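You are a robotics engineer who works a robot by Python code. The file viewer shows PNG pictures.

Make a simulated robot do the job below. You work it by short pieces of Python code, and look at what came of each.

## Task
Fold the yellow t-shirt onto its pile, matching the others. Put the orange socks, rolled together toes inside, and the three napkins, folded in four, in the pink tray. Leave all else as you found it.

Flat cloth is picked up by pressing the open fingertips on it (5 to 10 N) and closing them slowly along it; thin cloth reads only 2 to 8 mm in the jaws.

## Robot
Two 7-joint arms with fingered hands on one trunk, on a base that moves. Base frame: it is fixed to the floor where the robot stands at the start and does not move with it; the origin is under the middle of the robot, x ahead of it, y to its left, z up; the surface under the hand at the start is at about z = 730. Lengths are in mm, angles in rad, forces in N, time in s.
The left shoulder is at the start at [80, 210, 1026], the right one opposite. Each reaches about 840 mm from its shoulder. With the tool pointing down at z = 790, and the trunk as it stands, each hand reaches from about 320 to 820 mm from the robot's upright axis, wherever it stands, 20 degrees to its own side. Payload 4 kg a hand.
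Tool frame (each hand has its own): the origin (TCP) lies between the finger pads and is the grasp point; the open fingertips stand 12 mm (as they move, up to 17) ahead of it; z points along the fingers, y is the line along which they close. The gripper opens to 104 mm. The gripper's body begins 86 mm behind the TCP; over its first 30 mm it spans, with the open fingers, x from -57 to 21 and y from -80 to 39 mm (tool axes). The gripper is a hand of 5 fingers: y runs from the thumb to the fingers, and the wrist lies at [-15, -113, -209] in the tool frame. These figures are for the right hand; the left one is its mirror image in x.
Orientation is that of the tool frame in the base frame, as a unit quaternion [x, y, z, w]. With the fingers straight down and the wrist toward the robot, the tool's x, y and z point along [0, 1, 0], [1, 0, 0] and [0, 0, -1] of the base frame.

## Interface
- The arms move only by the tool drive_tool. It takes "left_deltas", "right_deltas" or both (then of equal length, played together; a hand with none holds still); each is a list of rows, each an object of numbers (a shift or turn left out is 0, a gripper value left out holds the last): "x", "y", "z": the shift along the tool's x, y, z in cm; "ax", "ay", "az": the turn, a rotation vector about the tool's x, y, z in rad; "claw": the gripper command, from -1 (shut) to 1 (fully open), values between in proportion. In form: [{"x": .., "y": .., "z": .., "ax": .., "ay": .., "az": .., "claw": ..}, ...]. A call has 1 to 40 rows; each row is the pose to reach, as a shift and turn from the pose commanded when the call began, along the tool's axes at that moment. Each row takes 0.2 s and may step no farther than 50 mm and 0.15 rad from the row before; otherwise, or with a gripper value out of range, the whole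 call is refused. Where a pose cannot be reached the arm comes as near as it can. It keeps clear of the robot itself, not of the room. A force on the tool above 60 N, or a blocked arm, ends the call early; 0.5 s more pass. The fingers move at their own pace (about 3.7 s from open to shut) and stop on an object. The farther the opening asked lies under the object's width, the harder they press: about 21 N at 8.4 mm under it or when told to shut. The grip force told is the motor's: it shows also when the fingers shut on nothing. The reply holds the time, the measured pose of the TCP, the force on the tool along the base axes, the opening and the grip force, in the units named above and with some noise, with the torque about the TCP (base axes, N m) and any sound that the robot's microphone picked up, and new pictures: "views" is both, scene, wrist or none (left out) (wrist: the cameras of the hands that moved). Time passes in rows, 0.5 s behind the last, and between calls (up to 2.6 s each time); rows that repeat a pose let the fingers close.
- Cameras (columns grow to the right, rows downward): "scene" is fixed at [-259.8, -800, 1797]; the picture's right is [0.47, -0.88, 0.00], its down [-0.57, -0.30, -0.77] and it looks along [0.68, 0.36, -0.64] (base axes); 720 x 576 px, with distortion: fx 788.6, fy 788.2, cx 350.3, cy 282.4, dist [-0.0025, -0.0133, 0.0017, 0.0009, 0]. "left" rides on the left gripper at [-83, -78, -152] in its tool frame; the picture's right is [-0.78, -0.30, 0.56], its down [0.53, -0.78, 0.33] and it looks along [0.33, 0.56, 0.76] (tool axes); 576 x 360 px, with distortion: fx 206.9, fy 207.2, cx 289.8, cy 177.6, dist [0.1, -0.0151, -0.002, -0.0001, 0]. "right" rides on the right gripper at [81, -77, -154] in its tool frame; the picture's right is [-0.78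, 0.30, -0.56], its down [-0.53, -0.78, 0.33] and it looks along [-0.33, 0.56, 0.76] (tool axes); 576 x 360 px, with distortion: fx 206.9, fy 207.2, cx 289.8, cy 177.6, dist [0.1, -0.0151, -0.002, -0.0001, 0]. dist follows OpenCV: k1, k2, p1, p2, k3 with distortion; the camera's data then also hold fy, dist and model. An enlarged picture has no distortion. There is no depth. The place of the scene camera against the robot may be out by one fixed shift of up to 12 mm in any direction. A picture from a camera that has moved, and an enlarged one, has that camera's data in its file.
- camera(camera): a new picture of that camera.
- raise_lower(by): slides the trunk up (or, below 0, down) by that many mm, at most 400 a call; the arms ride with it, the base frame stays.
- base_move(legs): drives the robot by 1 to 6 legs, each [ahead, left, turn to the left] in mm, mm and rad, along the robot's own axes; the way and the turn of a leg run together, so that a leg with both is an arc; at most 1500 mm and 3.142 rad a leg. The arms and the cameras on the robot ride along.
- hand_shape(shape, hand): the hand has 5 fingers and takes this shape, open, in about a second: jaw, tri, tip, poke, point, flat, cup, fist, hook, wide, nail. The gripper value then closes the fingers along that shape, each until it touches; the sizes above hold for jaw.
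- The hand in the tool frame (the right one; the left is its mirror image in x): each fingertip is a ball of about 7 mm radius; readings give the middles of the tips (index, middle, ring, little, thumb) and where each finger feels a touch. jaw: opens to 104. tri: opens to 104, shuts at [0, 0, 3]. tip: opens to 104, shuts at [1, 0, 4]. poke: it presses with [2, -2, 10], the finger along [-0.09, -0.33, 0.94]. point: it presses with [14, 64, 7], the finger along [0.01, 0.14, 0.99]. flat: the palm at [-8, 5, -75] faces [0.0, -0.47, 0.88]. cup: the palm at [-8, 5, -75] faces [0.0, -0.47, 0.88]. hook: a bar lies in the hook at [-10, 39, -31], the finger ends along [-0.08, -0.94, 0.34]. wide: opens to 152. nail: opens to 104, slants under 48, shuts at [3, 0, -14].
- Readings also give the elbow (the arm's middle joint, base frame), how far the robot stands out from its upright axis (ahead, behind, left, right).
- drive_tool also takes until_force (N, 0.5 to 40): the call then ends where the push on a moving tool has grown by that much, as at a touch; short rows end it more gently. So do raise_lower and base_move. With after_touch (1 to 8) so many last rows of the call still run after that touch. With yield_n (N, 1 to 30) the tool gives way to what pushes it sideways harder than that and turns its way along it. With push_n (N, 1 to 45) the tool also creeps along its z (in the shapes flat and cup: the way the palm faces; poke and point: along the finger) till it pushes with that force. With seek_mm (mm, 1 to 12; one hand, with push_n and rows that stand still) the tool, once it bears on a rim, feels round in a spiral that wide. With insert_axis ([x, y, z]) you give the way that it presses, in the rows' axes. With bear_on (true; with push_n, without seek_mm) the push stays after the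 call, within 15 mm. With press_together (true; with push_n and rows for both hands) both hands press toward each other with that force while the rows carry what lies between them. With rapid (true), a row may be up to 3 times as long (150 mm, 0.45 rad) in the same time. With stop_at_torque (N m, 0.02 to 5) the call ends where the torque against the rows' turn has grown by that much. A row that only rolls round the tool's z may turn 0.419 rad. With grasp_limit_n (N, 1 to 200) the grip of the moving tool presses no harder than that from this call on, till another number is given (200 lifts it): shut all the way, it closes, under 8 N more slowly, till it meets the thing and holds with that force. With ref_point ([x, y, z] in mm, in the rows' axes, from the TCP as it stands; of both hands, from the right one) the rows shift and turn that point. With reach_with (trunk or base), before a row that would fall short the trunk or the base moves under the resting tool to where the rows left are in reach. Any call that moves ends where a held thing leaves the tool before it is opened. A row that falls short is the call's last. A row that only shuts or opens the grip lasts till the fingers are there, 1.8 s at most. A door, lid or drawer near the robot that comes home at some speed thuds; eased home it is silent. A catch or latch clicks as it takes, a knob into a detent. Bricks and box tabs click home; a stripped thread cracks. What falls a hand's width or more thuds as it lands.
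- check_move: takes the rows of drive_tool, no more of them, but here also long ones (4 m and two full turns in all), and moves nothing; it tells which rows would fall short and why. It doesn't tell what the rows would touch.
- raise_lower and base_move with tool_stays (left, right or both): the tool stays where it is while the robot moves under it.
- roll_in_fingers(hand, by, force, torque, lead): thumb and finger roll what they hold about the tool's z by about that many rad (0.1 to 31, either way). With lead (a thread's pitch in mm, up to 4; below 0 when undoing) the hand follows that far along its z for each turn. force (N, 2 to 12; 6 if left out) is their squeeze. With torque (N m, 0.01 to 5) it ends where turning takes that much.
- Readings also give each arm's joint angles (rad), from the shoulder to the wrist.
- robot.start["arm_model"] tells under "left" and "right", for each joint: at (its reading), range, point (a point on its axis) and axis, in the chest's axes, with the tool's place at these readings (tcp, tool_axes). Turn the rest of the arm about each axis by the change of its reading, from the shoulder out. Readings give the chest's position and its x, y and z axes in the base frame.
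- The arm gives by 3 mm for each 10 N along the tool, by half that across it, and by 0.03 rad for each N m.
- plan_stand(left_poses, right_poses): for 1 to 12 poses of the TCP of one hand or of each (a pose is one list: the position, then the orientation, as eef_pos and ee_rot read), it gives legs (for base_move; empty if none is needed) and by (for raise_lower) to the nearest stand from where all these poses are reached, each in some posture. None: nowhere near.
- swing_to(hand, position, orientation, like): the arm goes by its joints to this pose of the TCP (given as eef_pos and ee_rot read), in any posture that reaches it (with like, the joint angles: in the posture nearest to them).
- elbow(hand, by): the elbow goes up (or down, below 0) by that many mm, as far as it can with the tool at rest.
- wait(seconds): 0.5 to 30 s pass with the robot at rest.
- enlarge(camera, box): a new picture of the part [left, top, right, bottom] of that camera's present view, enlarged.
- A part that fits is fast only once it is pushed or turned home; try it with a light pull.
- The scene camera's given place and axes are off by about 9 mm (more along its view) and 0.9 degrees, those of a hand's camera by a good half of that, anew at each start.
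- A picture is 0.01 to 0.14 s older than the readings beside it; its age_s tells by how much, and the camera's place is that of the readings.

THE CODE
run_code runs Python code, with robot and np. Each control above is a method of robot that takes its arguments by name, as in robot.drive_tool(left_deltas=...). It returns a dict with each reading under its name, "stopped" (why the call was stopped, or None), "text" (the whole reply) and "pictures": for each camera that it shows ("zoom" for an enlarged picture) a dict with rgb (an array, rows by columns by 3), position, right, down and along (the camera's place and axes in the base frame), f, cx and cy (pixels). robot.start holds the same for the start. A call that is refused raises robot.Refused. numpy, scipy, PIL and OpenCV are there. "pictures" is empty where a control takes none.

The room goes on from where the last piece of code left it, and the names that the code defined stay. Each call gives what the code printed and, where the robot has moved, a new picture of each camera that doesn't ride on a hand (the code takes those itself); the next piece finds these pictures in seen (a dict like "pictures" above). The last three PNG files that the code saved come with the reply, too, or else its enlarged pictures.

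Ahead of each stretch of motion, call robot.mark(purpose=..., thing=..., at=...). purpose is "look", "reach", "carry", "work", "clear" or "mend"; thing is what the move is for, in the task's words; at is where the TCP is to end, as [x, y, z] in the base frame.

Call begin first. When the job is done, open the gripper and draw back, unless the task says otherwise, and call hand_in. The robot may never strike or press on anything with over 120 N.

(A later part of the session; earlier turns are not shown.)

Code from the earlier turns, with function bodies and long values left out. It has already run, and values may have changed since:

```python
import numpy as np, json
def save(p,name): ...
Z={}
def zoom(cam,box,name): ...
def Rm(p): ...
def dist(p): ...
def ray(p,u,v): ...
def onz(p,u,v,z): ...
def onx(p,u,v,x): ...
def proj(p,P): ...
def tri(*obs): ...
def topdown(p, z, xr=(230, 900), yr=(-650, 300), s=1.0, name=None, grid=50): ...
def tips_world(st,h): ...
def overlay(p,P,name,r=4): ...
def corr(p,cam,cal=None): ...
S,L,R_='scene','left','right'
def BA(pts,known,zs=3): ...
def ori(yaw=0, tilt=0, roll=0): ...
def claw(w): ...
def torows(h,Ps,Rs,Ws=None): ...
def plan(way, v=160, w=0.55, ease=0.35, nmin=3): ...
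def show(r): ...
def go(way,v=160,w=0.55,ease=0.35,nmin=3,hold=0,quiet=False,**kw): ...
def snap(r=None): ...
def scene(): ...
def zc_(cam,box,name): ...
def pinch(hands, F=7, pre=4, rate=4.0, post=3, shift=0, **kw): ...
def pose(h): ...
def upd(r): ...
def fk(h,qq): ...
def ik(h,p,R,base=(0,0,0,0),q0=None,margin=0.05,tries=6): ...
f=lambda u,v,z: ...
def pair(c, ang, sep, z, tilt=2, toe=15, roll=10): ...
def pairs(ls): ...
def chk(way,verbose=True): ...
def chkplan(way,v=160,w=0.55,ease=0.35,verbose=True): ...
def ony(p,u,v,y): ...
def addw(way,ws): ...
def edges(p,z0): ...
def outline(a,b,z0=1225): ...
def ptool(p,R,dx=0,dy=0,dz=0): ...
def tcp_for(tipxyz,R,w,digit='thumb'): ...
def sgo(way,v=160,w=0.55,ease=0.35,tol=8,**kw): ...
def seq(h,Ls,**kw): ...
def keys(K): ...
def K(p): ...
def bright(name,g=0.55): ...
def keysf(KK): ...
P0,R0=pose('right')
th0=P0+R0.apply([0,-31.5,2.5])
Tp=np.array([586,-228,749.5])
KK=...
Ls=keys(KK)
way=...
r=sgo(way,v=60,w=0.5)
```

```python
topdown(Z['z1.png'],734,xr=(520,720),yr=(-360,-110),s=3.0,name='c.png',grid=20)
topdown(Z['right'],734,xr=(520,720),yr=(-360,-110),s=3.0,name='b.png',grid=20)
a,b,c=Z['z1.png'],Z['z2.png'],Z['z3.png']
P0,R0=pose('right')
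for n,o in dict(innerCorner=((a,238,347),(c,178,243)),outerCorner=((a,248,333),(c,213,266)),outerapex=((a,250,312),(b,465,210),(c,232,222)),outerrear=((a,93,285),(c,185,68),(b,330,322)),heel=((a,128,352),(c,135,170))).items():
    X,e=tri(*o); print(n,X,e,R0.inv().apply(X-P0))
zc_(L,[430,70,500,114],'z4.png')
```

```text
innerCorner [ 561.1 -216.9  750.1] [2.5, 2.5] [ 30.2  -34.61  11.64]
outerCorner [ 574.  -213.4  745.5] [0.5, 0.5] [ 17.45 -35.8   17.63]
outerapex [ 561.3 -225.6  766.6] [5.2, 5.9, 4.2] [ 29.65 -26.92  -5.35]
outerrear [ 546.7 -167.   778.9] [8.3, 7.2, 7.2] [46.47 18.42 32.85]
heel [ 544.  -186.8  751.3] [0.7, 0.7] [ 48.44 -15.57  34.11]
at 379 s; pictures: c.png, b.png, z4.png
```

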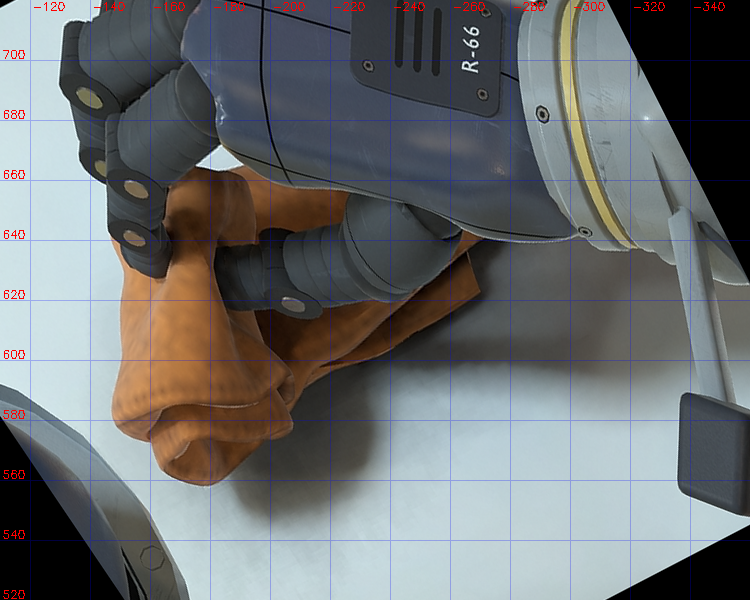

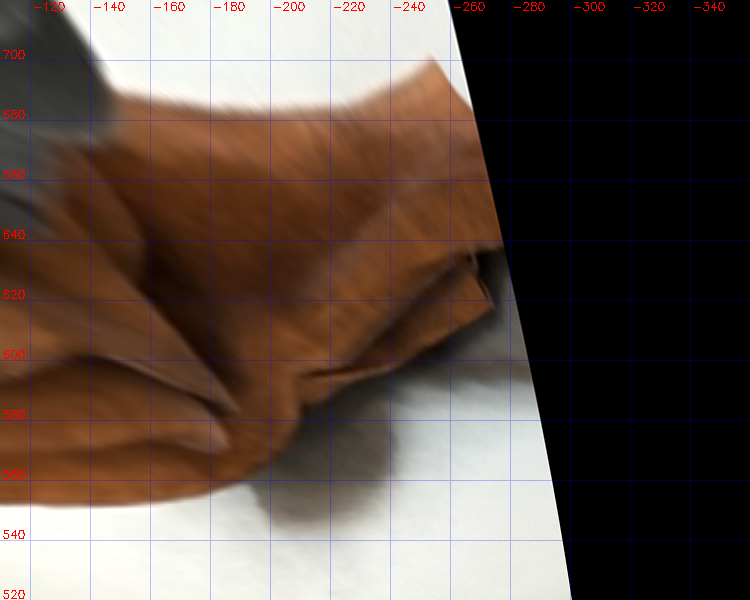

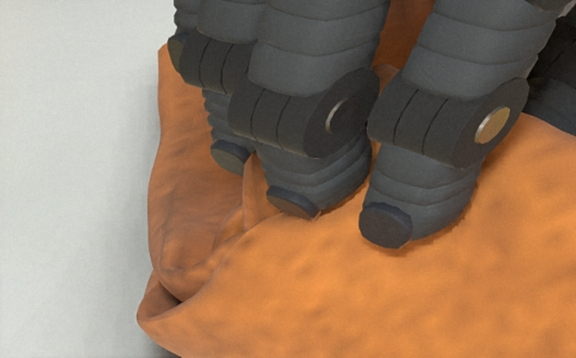

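```python
robot.mark(purpose='work',thing='orange socks',at=[625,-241,765])
way={'right':[(np.array([598,-207,777.]),ori(90,52)),(np.array([613,-225,770.]),ori(95,51)),(np.array([625,-241,765.]),ori(99,48))]}
r=sgo(way,v=45,w=0.4)
print(r['right_fingertips'],r['right_joint angles'])
snap()
zc_(R_,[170,150,378,280],'z3.png'); bright('z3.png',0.7)
zc_(S,[250,310,380,414],'z1.png'); bright('z1.png',0.8)
topdown(Z['left'],750,xr=(520,720),yr=(-360,-110),s=3.0,name='b.png',grid=20)
```

```text
t=381.3 stopped=None
 left p=[520.5, 59.8, 950.4] F=[1.0, -0.6, -0.9] w=53.5 f=0.0 elbow=[373.0, -174.0, 1051.0]
 right p=[625.1, -241.1, 765.3] F=[-3.5, 1.8, 0.8] w=14.7 f=8.0 elbow=[386.0, -476.0, 908.0]
[[5.8, 13.0, 3.2], [-10.8, 14.2, 2.6], [-26.3, 9.7, 0.1], [-43.3, 12.2, -11.9], [0.4, -8.9, 1.7]] [0.454, 0.892, -0.963, 0.51, 2.175, -1.703, -1.923]
at 381 s; pictures: scene, z3.png, z1.png, b.png
```

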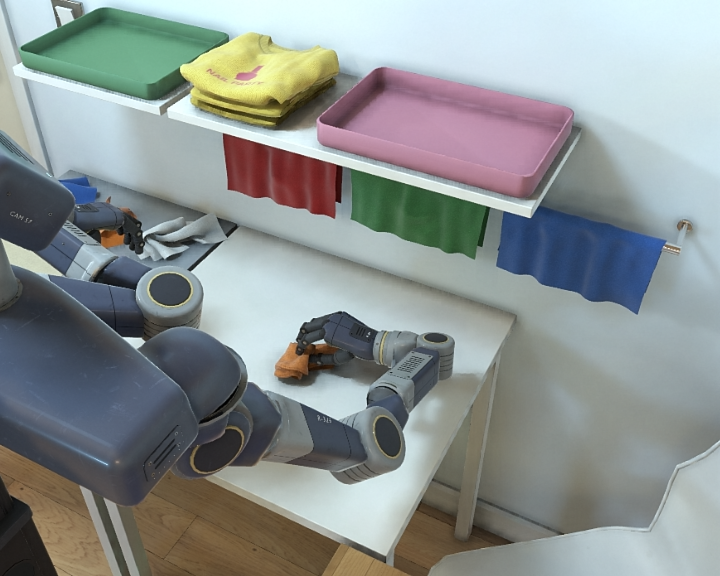

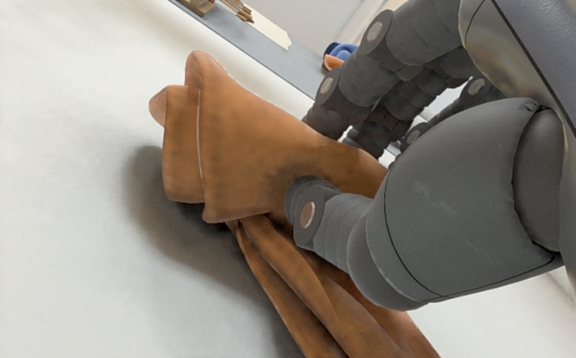

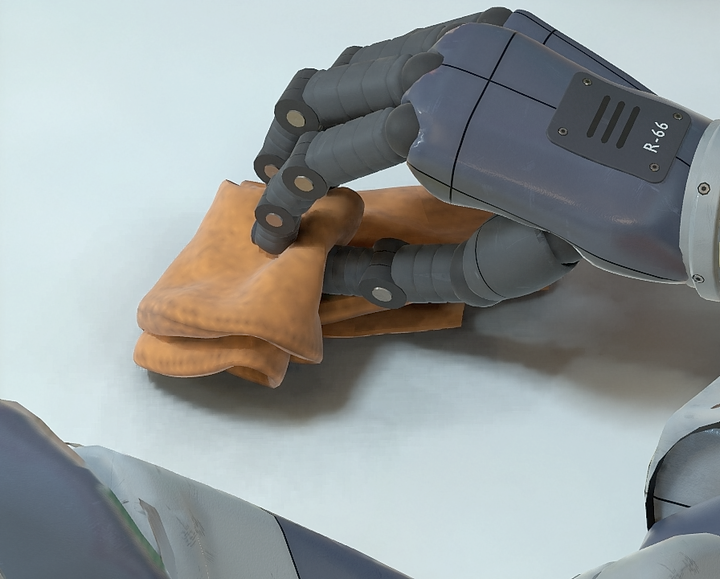

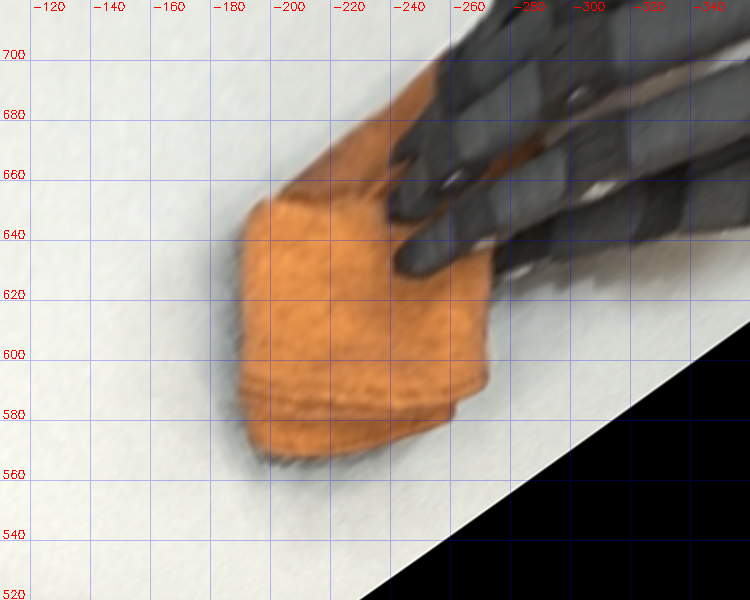

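```python
topdown(Z['z1.png'],734,xr=(540,740),yr=(-380,-130),s=3.0,name='c.png',grid=20)
topdown(Z['right'],734,xr=(540,740),yr=(-380,-130),s=3.0,name='b.png',grid=20)
a,c=Z['z1.png'],Z['z3.png']
P0,R0=pose('right')
for n,o in dict(innerCorner=((a,276,387),(c,168,199)),outerCorner=((a,319,361),(c,208,222)),outerrear=((a,138,315),(c,197,52)),innerrear=((a,135,358),(c,152,100))).items():
    X,e=tri(*o); print(n,X,e,R0.inv().apply(X-P0))
zc_(S,[268,335,328,383],'z1.png'); bright('z1.png',0.7)
```

```text
innerCorner [ 587.7 -246.8  734.9] [1.5, 1.5] [ 37.7  -22.59  20.59]
outerCorner [ 600.5 -255.7  739.3] [1.7, 1.7] [ 26.48 -26.49   9.58]
outerrear [ 568.6 -208.4  769.3] [0.5, 0.5] [50.68 30.3  28.11]
innerrear [ 566.7 -206.3  746.7] [2.7, 2.7] [52.13 15.06 44.98]
at 381 s; pictures: c.png, b.png, z1.png
```

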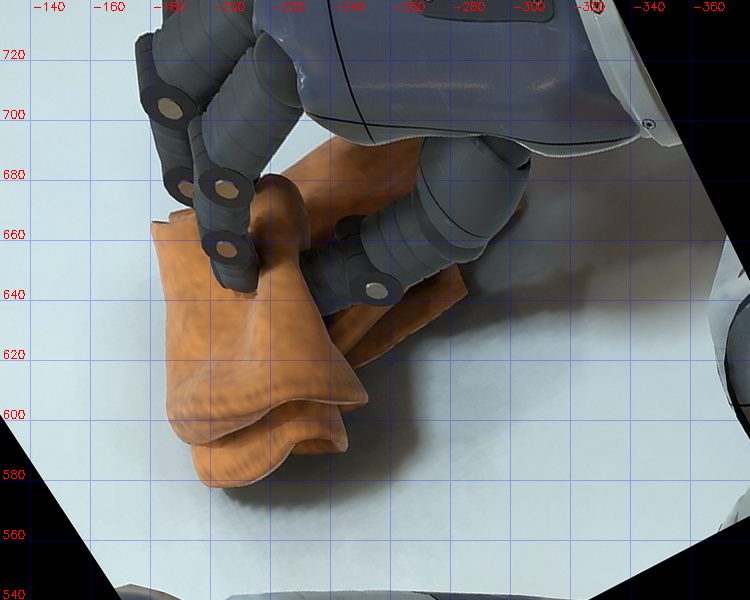

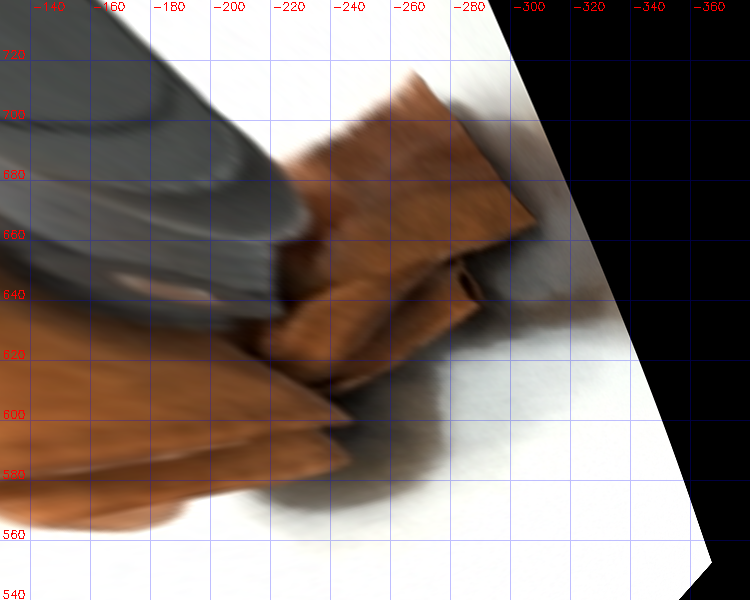

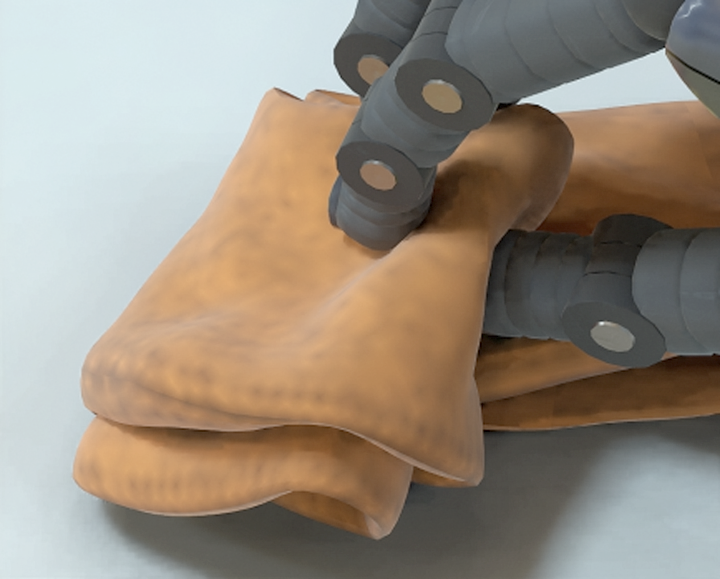

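```python
robot.mark(purpose='work',thing='orange socks',at=[642,-271,758])
way={'right':[(np.array([634,-256,761.]),ori(97,48)),(np.array([642,-271,758.]),ori(95,46))]}
r=sgo(way,v=45,w=0.4)
print(r['right_fingertips'],r['right_joint angles'])
snap()
zc_(R_,[170,150,378,280],'z3.png'); bright('z3.png',0.7)
zc_(S,[265,315,375,403],'z1.png'); bright('z1.png',0.75)
topdown(Z['left'],750,xr=(540,740),yr=(-380,-130),s=3.0,name='b.png',grid=20)
print(onz(Z['z1.png'],360,300,734))
```

```text
t=382.9 stopped=None
 left p=[520.3, 59.6, 950.5] F=[1.1, -0.5, -1.0] w=53.5 f=0.0 elbow=[373.0, -174.0, 1051.0]
 right p=[642.3, -271.5, 757.6] F=[-1.3, 0.6, 1.4] w=14.7 f=8.1 elbow=[388.0, -483.0, 914.0]
[[5.8, 13.0, 3.2], [-10.8, 14.2, 2.6], [-26.3, 9.7, 0.1], [-43.3, 12.2, -11.9], [0.4, -8.9, 1.7]] [0.48, 0.922, -0.946, 0.443, 2.149, -1.696, -1.953]
[ 649.24 -254.35  734.  ]
at 383 s; pictures: scene, z3.png, z1.png, b.png
```

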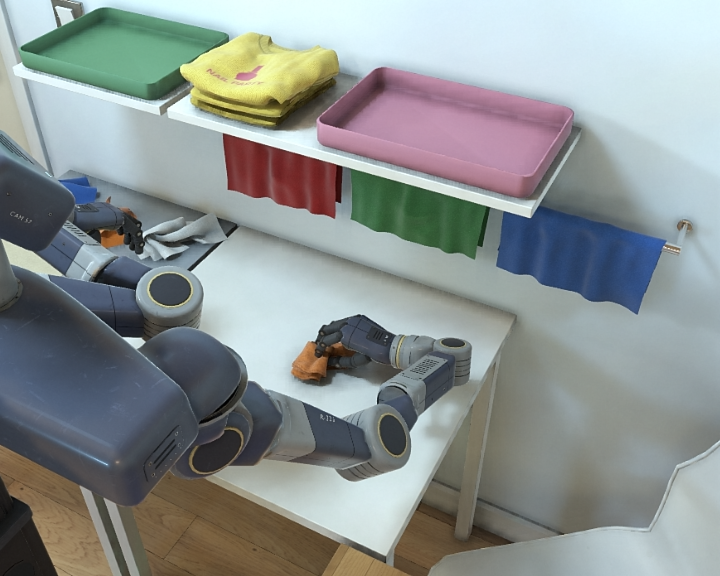

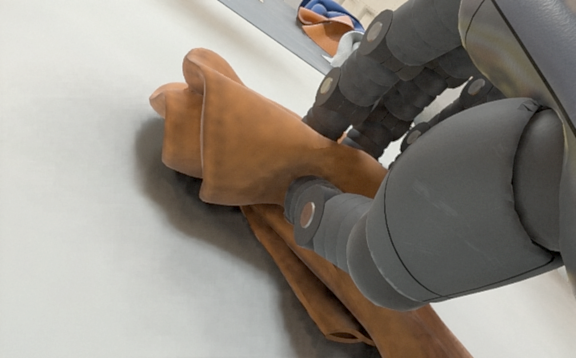

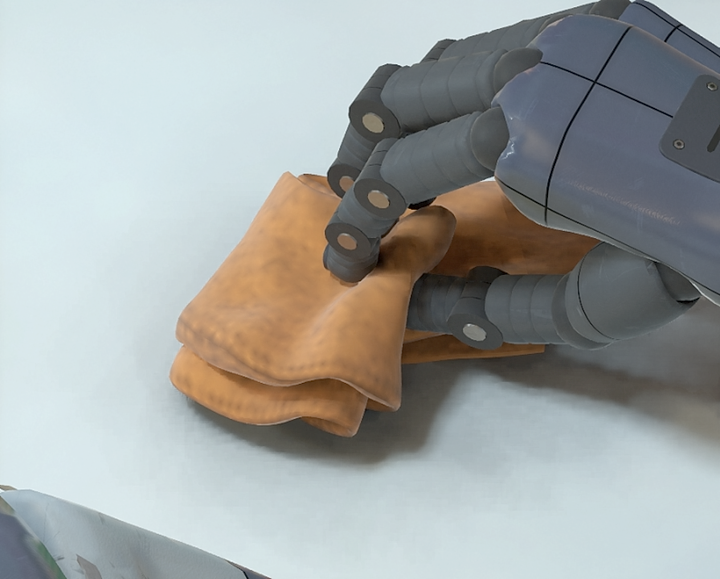

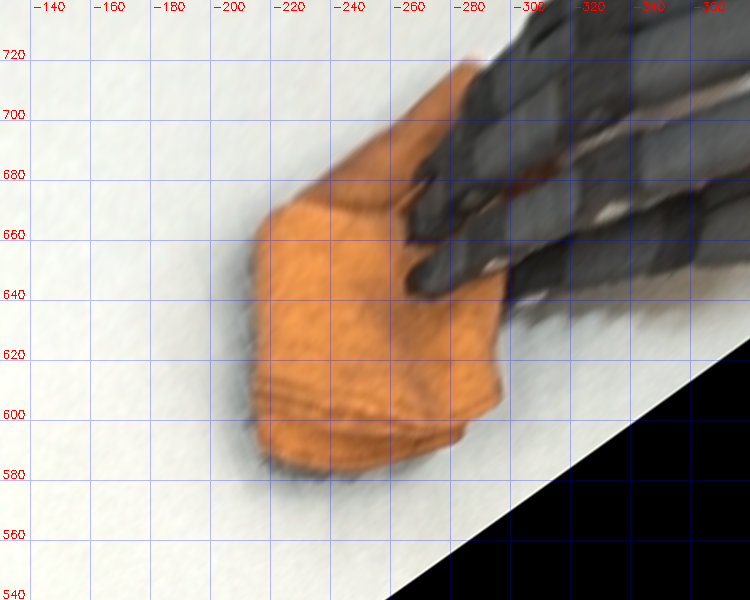

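```python
robot.mark(purpose='work',thing='orange socks',at=[592,-180,763])
way={'right':[(np.array([630,-255,790.]),ori(90,50)),(np.array([603,-220,795.]),ori(77,52)),(np.array([593,-192,775.]),ori(69,51)),(np.array([592,-180,763.]),ori(68,49))]}
r=sgo(way,v=70,w=0.4)
print(r['right_fingertips'],r['right_joint angles'])
snap()
zc_(R_,[170,150,378,280],'z3.png'); bright('z3.png',0.7)
zc_(S,[230,315,350,411],'z1.png'); bright('z1.png',0.75)
topdown(Z['left'],745,xr=(510,710),yr=(-330,-80),s=3.0,name='b.png',grid=20)
```

```text
t=385.8 stopped=None
 left p=[520.3, 59.8, 950.6] F=[0.3, -1.1, -1.7] w=53.5 f=0.1 elbow=[373.0, -174.0, 1051.0]
 right p=[591.8, -179.9, 762.8] F=[-0.1, -0.5, 0.8] w=14.7 f=7.7 elbow=[219.0, -439.0, 816.0]
[[5.8, 13.0, 3.2], [-10.8, 14.2, 2.6], [-26.3, 9.7, 0.1], [-43.3, 12.2, -11.9], [-0.1, -10.2, 1.3]] [0.986, 0.298, -1.133, 1.374, 1.794, -1.073, -1.609]
at 386 s; pictures: scene, z3.png, z1.png, b.png
```

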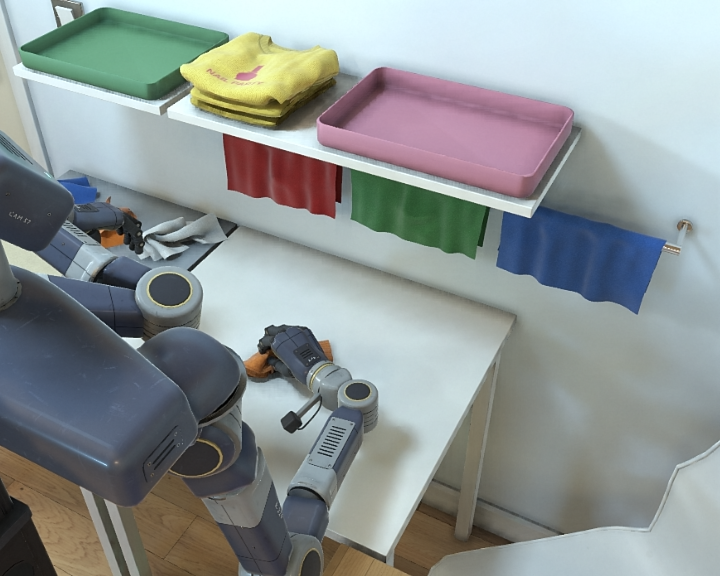

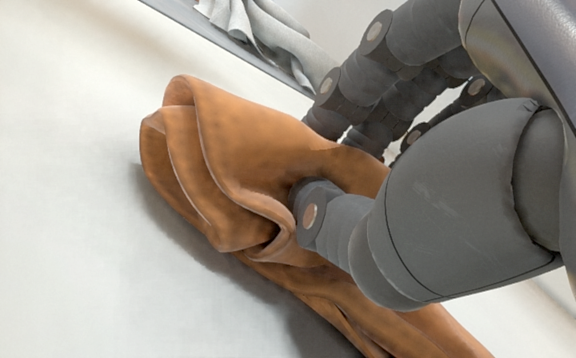

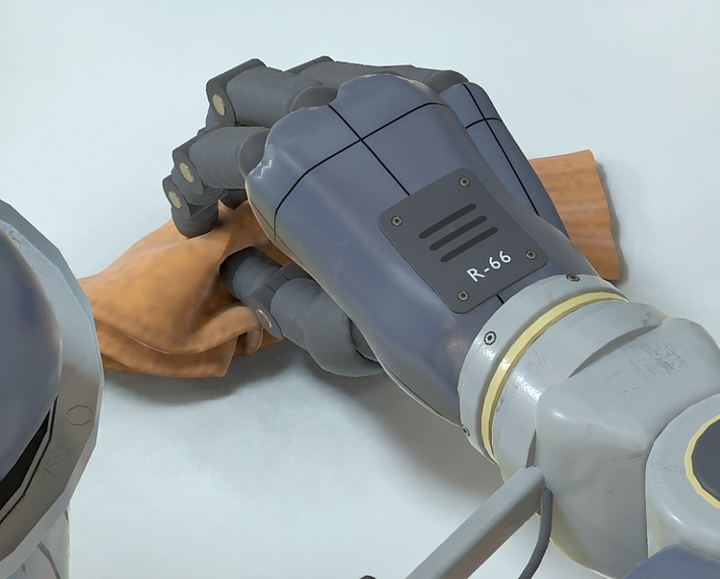

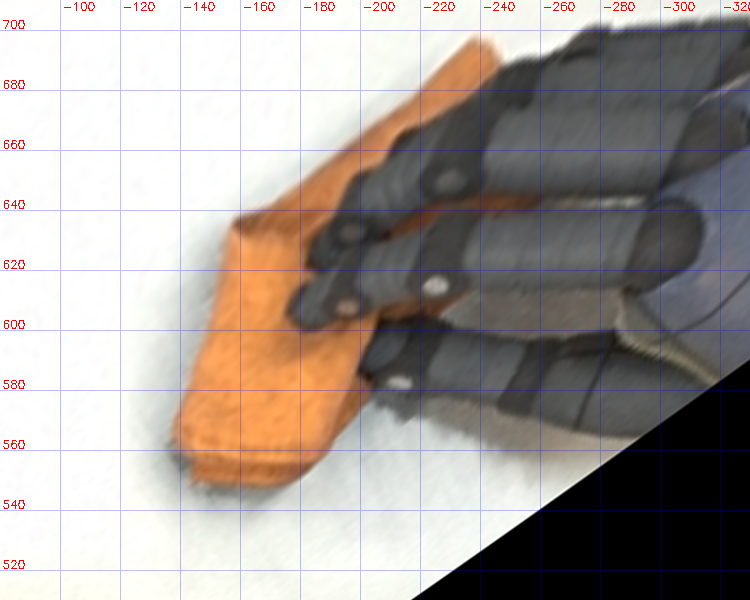

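```python
robot.mark(purpose='work',thing='orange socks',at=[662,-128,768])
way={'right':[(np.array([600,-172,786.]),ori(72,51)),(np.array([632,-146,790.]),ori(82,52)),(np.array([660,-116,786.]),ori(91,52)),(np.array([661,-117,777.]),ori(93,51)),(np.array([662,-130,768.]),ori(94,49))]}
r=sgo(way,v=70,w=0.4)
print(r['right_fingertips'],r['right_joint angles'])
snap()
zc_(R_,[170,150,378,280],'z3.png'); bright('z3.png',0.7)
zc_(S,[225,270,345,366],'z1.png'); bright('z1.png',0.75)
topdown(Z['left'],745,xr=(570,770),yr=(-290,-40),s=3.0,name='b.png',grid=20)
```

```text
t=389.1 stopped=None
 left p=[520.3, 60.0, 950.5] F=[0.3, -1.3, -1.6] w=53.5 f=0.0 elbow=[373.0, -174.0, 1051.0]
 right p=[661.7, -129.3, 768.6] F=[-1.8, 1.9, 1.7] w=13.6 f=7.9 elbow=[410.0, -422.0, 910.0]
[[6.1, 12.3, 3.5], [-10.5, 13.8, 4.2], [-26.5, 8.8, 0.2], [-43.3, 12.2, -11.9], [1.1, -9.3, 1.5]] [0.197, 0.904, -0.894, 0.454, 2.248, -1.45, -1.916]
at 389 s; pictures: scene, z3.png, z1.png, b.png
```

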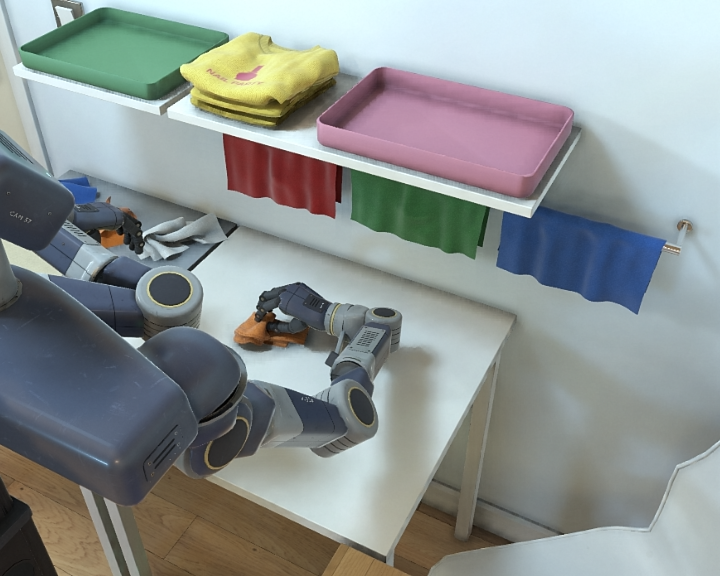

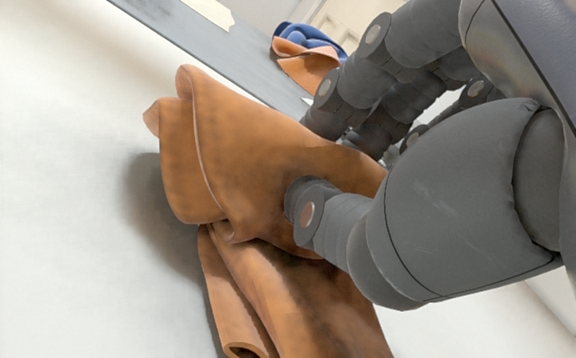

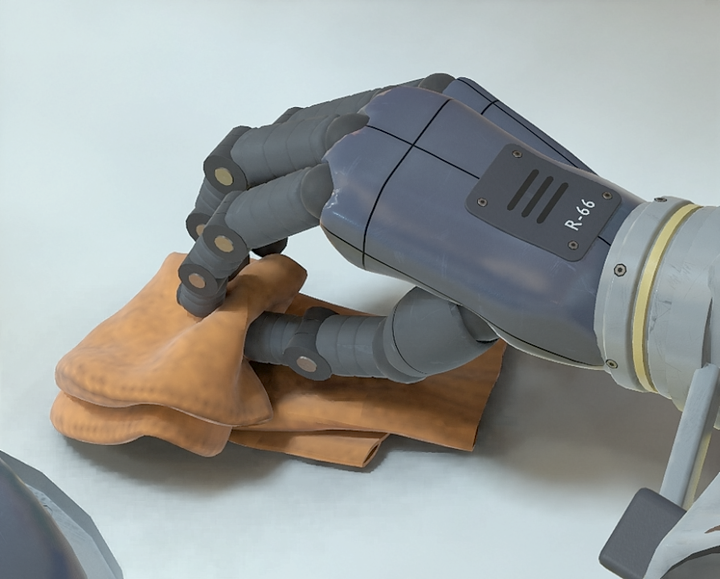

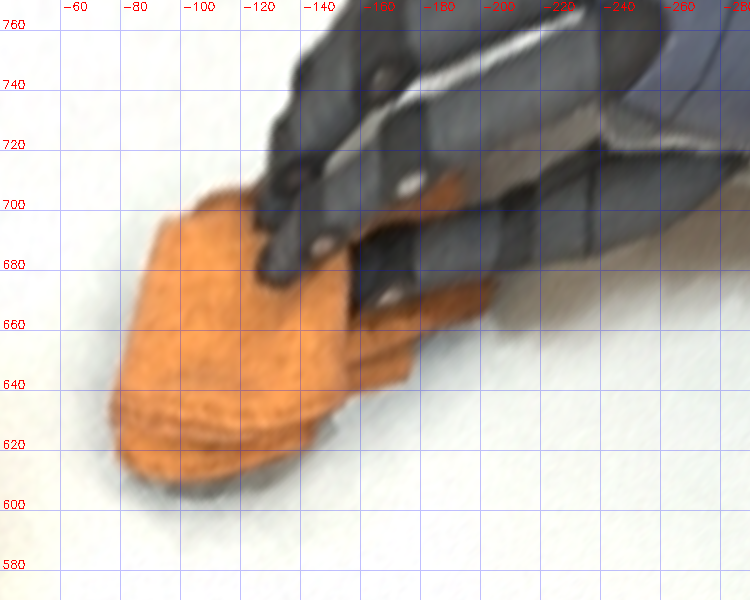

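```python
P0,R0=pose('right'); f0=P0+R0.apply([-2,14,3.7]); print(f0)
KK=[(0,f0,94,49,14),(3,[663,-121,776],95,33,26),(3,[663,-125,768],97,14,38),(2,[663,-127,762],99,0,48),(2,[662,-124,782],101,0,58),(4,[655,-95,792],103,8,78),(1,[655,-95,792],103,8,82)]
Ls=keysf(KK)
for p_,R1,w_ in Ls: print(p_,round(w_,1),p_+R1.apply([0,-w_/2-7.5,2.5]))
robot.mark(purpose='work',thing='orange socks',at=[float(v) for v in Ls[-1][0]])
r=seq('right',Ls,grasp_limit_n=200)
snap()
zc_(R_,[150,130,406,290],'z3.png'); bright('z3.png',0.75)
zc_(S,[220,280,330,368],'z1.png'); bright('z1.png',0.8)
topdown(Z['right'],742,xr=(570,770),yr=(-290,-40),s=3.0,name='b.png',grid=20)
```

```text
[ 662.82 -117.2   776.73]
[ 661.98 -133.07  767.77] 18.0 [ 662.75 -143.25  754.57]
[ 662.31 -136.65  767.67] 22.0 [ 663.37 -149.57  754.23]
[ 662.68 -140.31  767.94] 26.0 [ 664.06 -156.08  754.68]
[ 663.16 -144.19  766.54] 30.0 [ 665.03 -163.08  754.21]
[ 663.69 -148.    765.62] 34.0 [ 666.13 -169.97  754.77]
[ 664.26 -151.65  765.18] 38.0 [ 667.32 -176.57  756.34]
[ 665.09 -155.23  765.14] 43.0 [ 669.05 -183.43  759.12]
[ 665.95 -158.43  765.7 ] 48.0 [ 670.88 -189.54  763.2 ]
[ 666.43 -159.33  775.7 ] 53.0 [ 672.34 -192.81  773.2 ]
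[ 667.   -160.21  785.7 ] 58.0 [ 673.97 -196.04  783.2 ]
[ 666.09 -155.47  786.84] 63.0 [ 673.84 -193.58  782.98]
[ 665.2  -150.66  787.8 ] 68.0 [ 673.78 -190.99  782.41]
[ 664.35 -145.78  788.58] 73.0 [ 673.77 -188.25  781.49]
[ 663.53 -140.82  789.19] 78.0 [ 673.81 -185.35  780.25]
[ 663.97 -142.75  788.91] 82.0 [ 674.7  -189.21  779.69]
t=392.8 stopped=None
 left p=[520.3, 60.0, 950.4] F=[1.4, -0.5, -2.0] w=53.5 f=0.1 elbow=[373.0, -174.0, 1051.0]
 right p=[664.4, -143.5, 788.1] F=[0.2, 0.1, -0.1] w=82.5 f=0.0 elbow=[455.9, -442.0, 992.0]
at 393 s; pictures: scene, z3.png, z1.png, b.png
```

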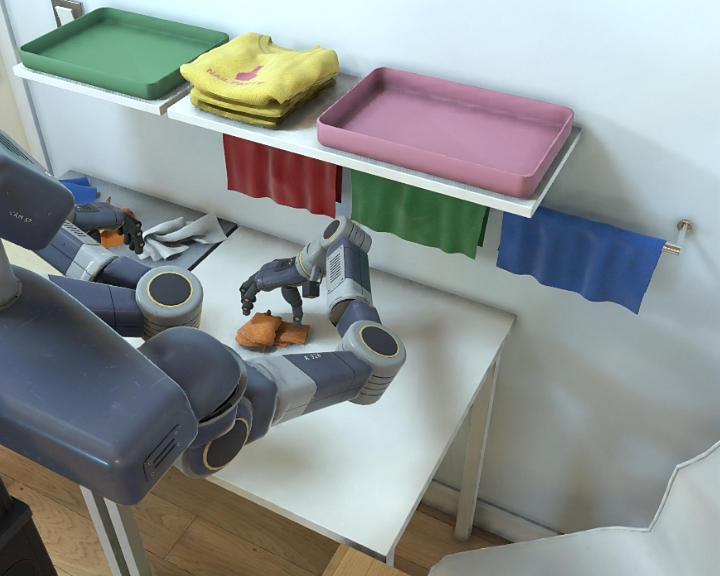

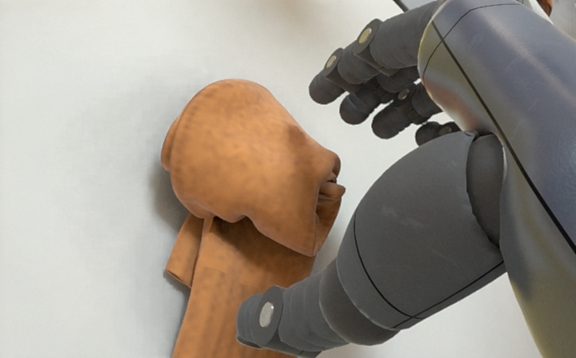

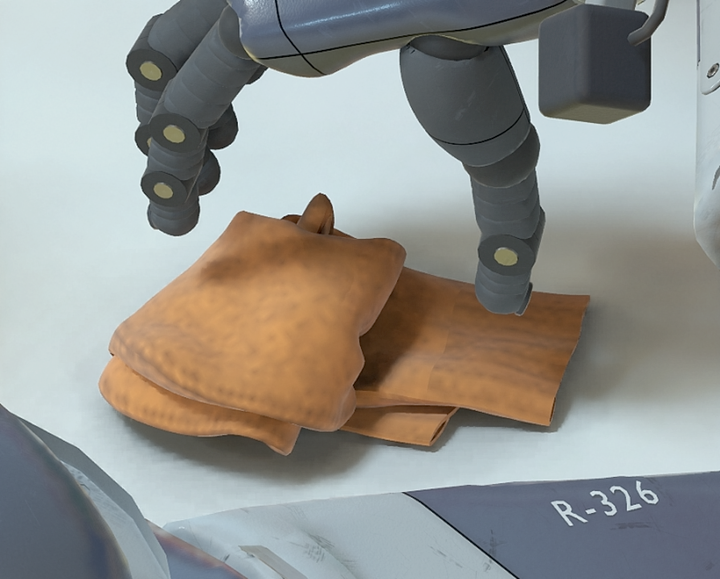

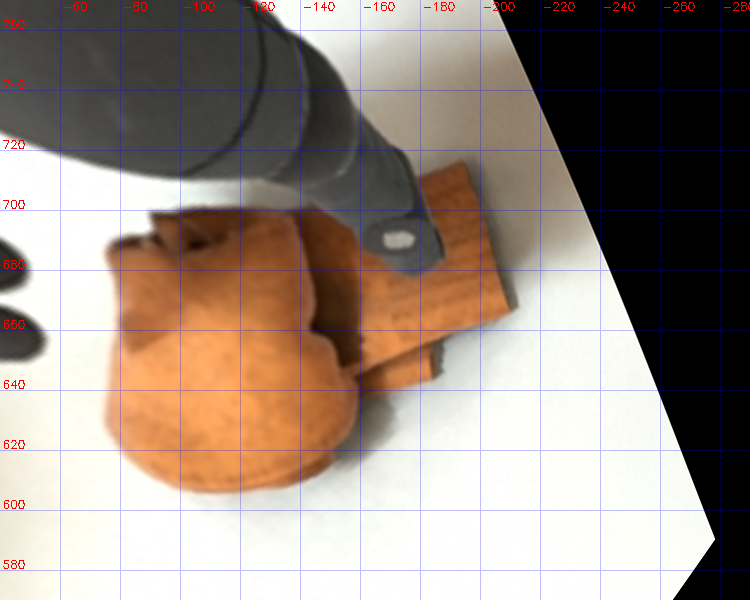

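```python
zc_(L,[310,70,450,157],'z2.png')
a,b,c=Z['z1.png'],Z['z2.png'],Z['z3.png']
for n,o in dict(frontR=((a,403,245),(c,313,253)),rearR=((a,242,213),(c,337,155)),spike=((a,321,195),(c,344,190)),notch=((a,358,340),(c,245,215))).items():
    X,e=tri(*o); print(n,X,e)
Tp=np.array([690,-198,740.])
def fing(span,zf,Tp=Tp,yaw=108):
    t=np.degrees(np.arcsin((zf-Tp[2]+1.2)/span)); return (Tp,yaw,t,span-15)
for sp,zf in ((114,750),(80,754),(45,758)):
    _,yaw,t,w_=fing(sp,zf); Rr=ori(yaw,t); P=np.array(tcp_for(Tp,Rr,w_,'thumb'))
    print(round(t,1),P,P+Rr.apply([-2,w_/2+7.5,3.7]),ik('right',P,Rr,base=(109,-150,0,80),q0=np.array(r['right_joint angles']),tries=1))
print(r['chest position'])
```

```text
frontR [ 685.3 -151.8  769.8] [1.1, 1.1]
rearR [ 674.9 -102.1  770.3] [0.6, 0.6]
spike [ 679.3 -128.1  784.4] [0.9, 0.9]
notch [ 654.6 -153.9  759.4] [0.1, 0.1]
5.6 [ 672.55 -144.29  748.09] [656.81 -89.37 750.01] (np.float64(0.0), array([ 0.08,  1.2 , -1.27,  0.5 ,  1.9 , -1.37, -1.63]), array([ 463., -400.,  992.]))
11.0 [ 678.01 -161.1   750.05] [ 667.56 -122.47  754.02] (np.float64(0.0), array([ 0.09,  1.2 , -1.22,  0.4 ,  1.96, -1.45, -1.75]), array([ 461., -402.,  989.]))
25.3 [ 684.04 -179.66  751.86] [ 679.17 -158.19  758.11] (np.float64(6.9), array([ 0.04,  1.19, -1.09,  0.08,  2.08, -1.62, -2.  ]), array([ 462., -387.,  986.]))
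[112.8, -152.4, 1105.5]
at 393 s; pictures: z2.png
```

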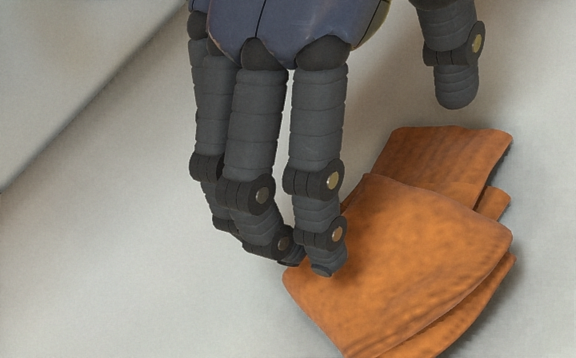

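```python
zc_(R_,[265,170,325,240],'z3.png'); bright('z3.png',0.65)
zc_(S,[250,300,295,336],'z1.png'); bright('z1.png',0.7)
zc_(L,[365,85,455,165],'z2.png')
```

```text
at 393 s; pictures: z3.png, z1.png, z2.png
```

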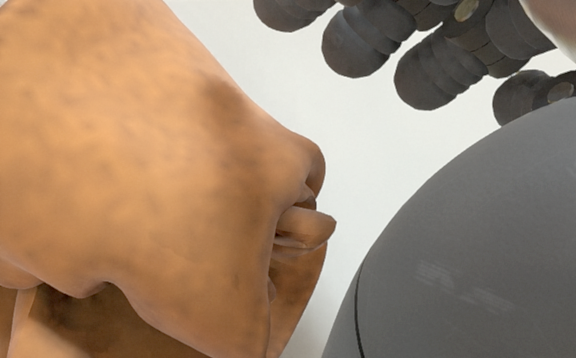

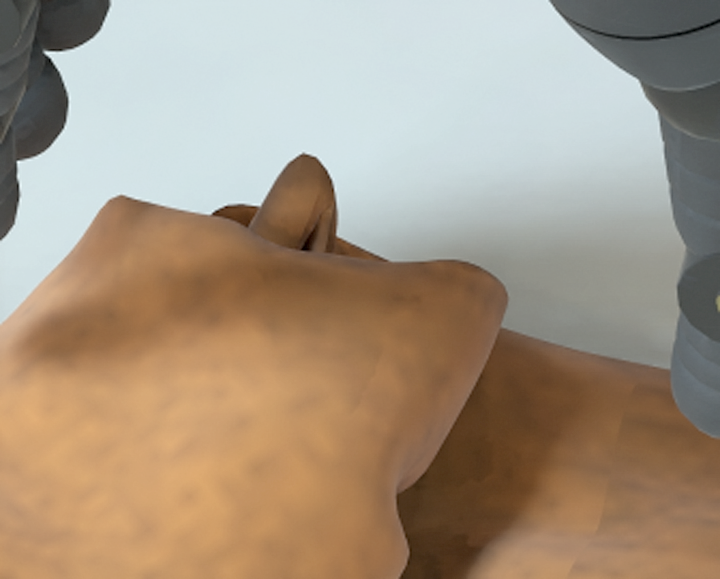

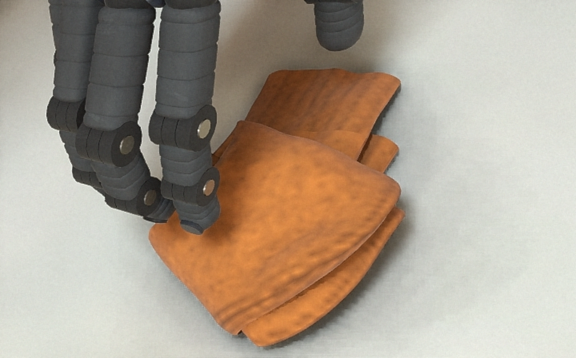

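```python
Tp=np.array([678,-203,740.5])
def fk_(span,zf,yaw=104):
    t=np.degrees(np.arcsin((zf-Tp[2]+1.2)/span)); return (Tp,yaw,t,span-15)
for sp,zf in ((113,762),(80,763),(50,764)):
    _,yaw,t,w_=fk_(sp,zf); Rr=ori(yaw,t); P=np.array(tcp_for(Tp,Rr,w_,'thumb'))
    print(round(t,1),P,P+Rr.apply([-2,w_/2+7.5,3.7]),ik('right',P,Rr,base=(109,-150,0,80),q0=np.array(r['right_joint angles']),tries=1))
P0,R0=pose('right'); th0=P0+R0.apply([0,-48.5,2.5]); print(th0)
k1=fk_(113,762); k2=fk_(96,762); k3=fk_(80,763)
KK=[(0,th0,103,8,82),(3,Tp+[0,0,18],104,k1[2],97),(3,)+k1,(1,)+k1,(4,)+k2,(4,)+k3]
Ls=keys(KK)
robot.mark(purpose='work',thing='orange socks',at=[float(v) for v in Ls[-1][0]])
r=seq('right',Ls)
snap()
zc_(R_,[150,130,406,290],'z3.png'); bright('z3.png',0.75)
zc_(S,[220,280,330,368],'z1.png'); bright('z1.png',0.8)
zc_(L,[330,70,470,170],'z2.png')
```

```text
11.6 [ 664.73 -149.78  754.3 ] [653.1  -94.87 762.02] (np.float64(0.0), array([ 0.19,  1.15, -1.24,  0.62,  1.93, -1.34, -1.59]), array([ 450., -428.,  976.]))
17.2 [ 668.94 -166.65  754.74] [ 661.37 -128.03  763.05] (np.float64(0.0), array([ 0.2 ,  1.13, -1.19,  0.53,  1.99, -1.42, -1.71]), array([ 446., -430.,  970.]))
29.6 [ 673.04 -183.11  755.02] [ 669.28 -159.76  764.16] (np.float64(0.0), array([ 0.12,  1.13, -1.06,  0.19,  2.12, -1.6 , -1.95]), array([ 451., -408.,  969.]))
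[ 674.93 -190.    778.89]
t=396.3 stopped=None
 left p=[520.3, 59.9, 950.5] F=[1.1, -0.7, -2.2] w=53.5 f=0.1 elbow=[373.0, -174.0, 1051.0]
 right p=[669.0, -166.0, 755.4] F=[-0.3, 1.8, 0.8] w=66.4 f=0.2 elbow=[445.0, -437.0, 966.0]
at 396 s; pictures: scene, z3.png, z1.png, z2.png
```

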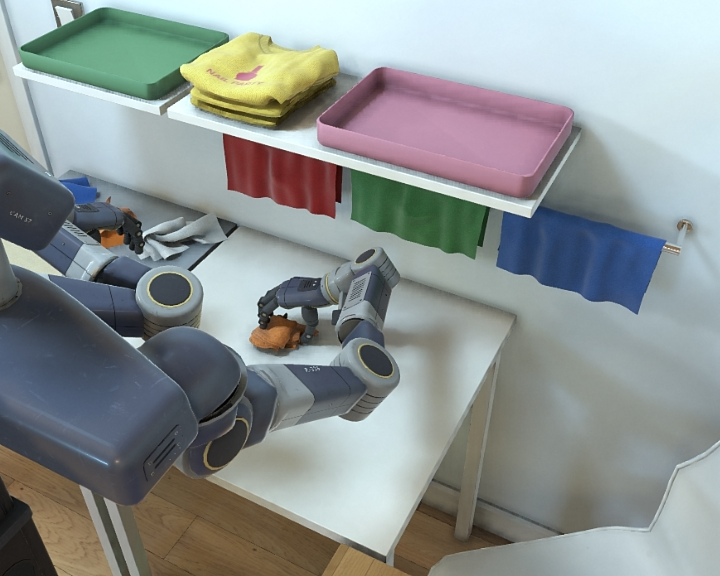

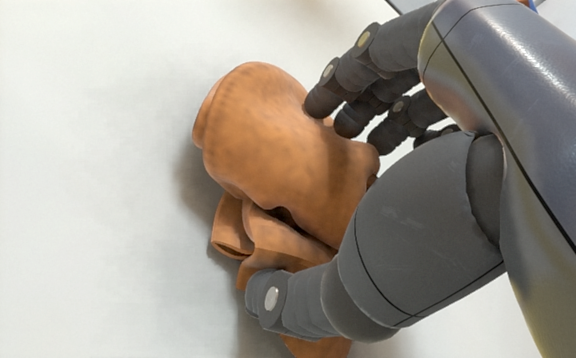

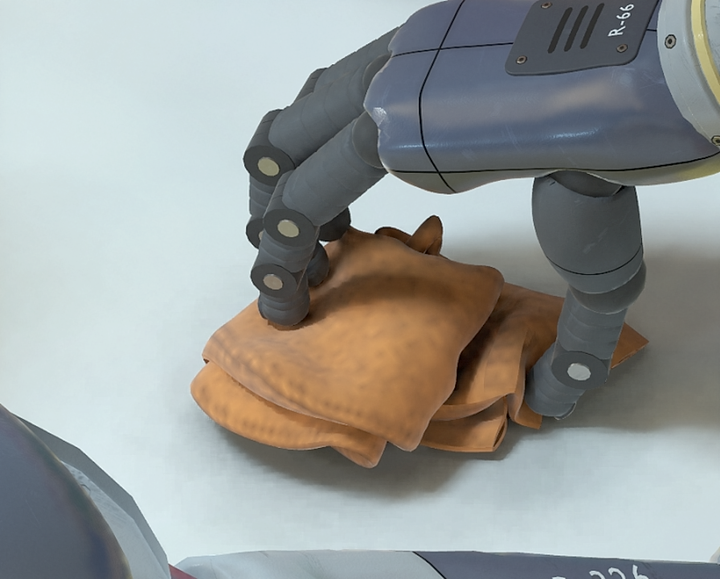

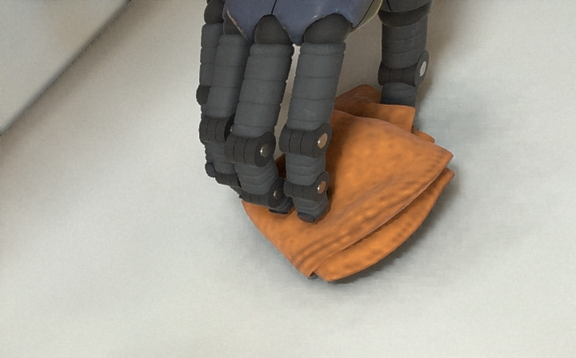

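```python
P0,R0=pose('right'); th0=P0+R0.apply([0,-40.5,2.5]); print(th0)
KK=[(0,th0,104,17,65),(3,th0+[0,1,32],102,10,72),(4,[672,-188,800],97,-12,82),(1,[672,-188,800],97,-12,82)]
Ls=keys(KK)
for p_,R1,w_ in Ls: print(p_,round(w_,1),p_+R1.apply([-2,w_/2+7.5,3.7]))
robot.mark(purpose='reach',thing='orange socks',at=[float(v) for v in Ls[-1][0]])
r=seq('right',Ls)
snap()
zc_(R_,[150,130,406,290],'z3.png'); bright('z3.png',0.75)
zc_(S,[220,280,330,368],'z1.png'); bright('z1.png',0.8)
topdown(Z['right'],752,xr=(570,770),yr=(-290,-40),s=3.0,name='b.png',grid=20)
```

```text
[ 678.23 -202.74  740.85]
[ 669.19 -164.27  764.36] 67.3 [ 661.74 -124.14  771.2 ]
[ 669.28 -162.24  773.67] 69.7 [ 661.99 -120.68  779.1 ]
[ 669.41 -160.26  782.87] 72.0 [ 662.33 -117.31  786.78]
[ 668.39 -154.67  785.64] 74.5 [ 661.98 -110.18  785.46]
[ 667.52 -149.46  788.12] 77.0 [ 661.91 -103.83  783.62]
[ 666.78 -144.69  790.35] 79.5 [662.08 -98.36 781.32]
[ 666.16 -140.4   792.36] 82.0 [662.45 -93.83 778.66]
[ 666.16 -140.4   792.36] 82.0 [662.45 -93.83 778.66]
t=398.7 stopped=None
 left p=[520.3, 60.2, 950.4] F=[1.1, -0.2, -1.5] w=53.5 f=0.0 elbow=[373.0, -174.0, 1051.0]
 right p=[665.6, -140.6, 791.8] F=[0.4, -0.3, 0.0] w=83.6 f=0.1 elbow=[475.0, -421.0, 1033.0]
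at 399 s; pictures: scene, z3.png, z1.png, b.png
```

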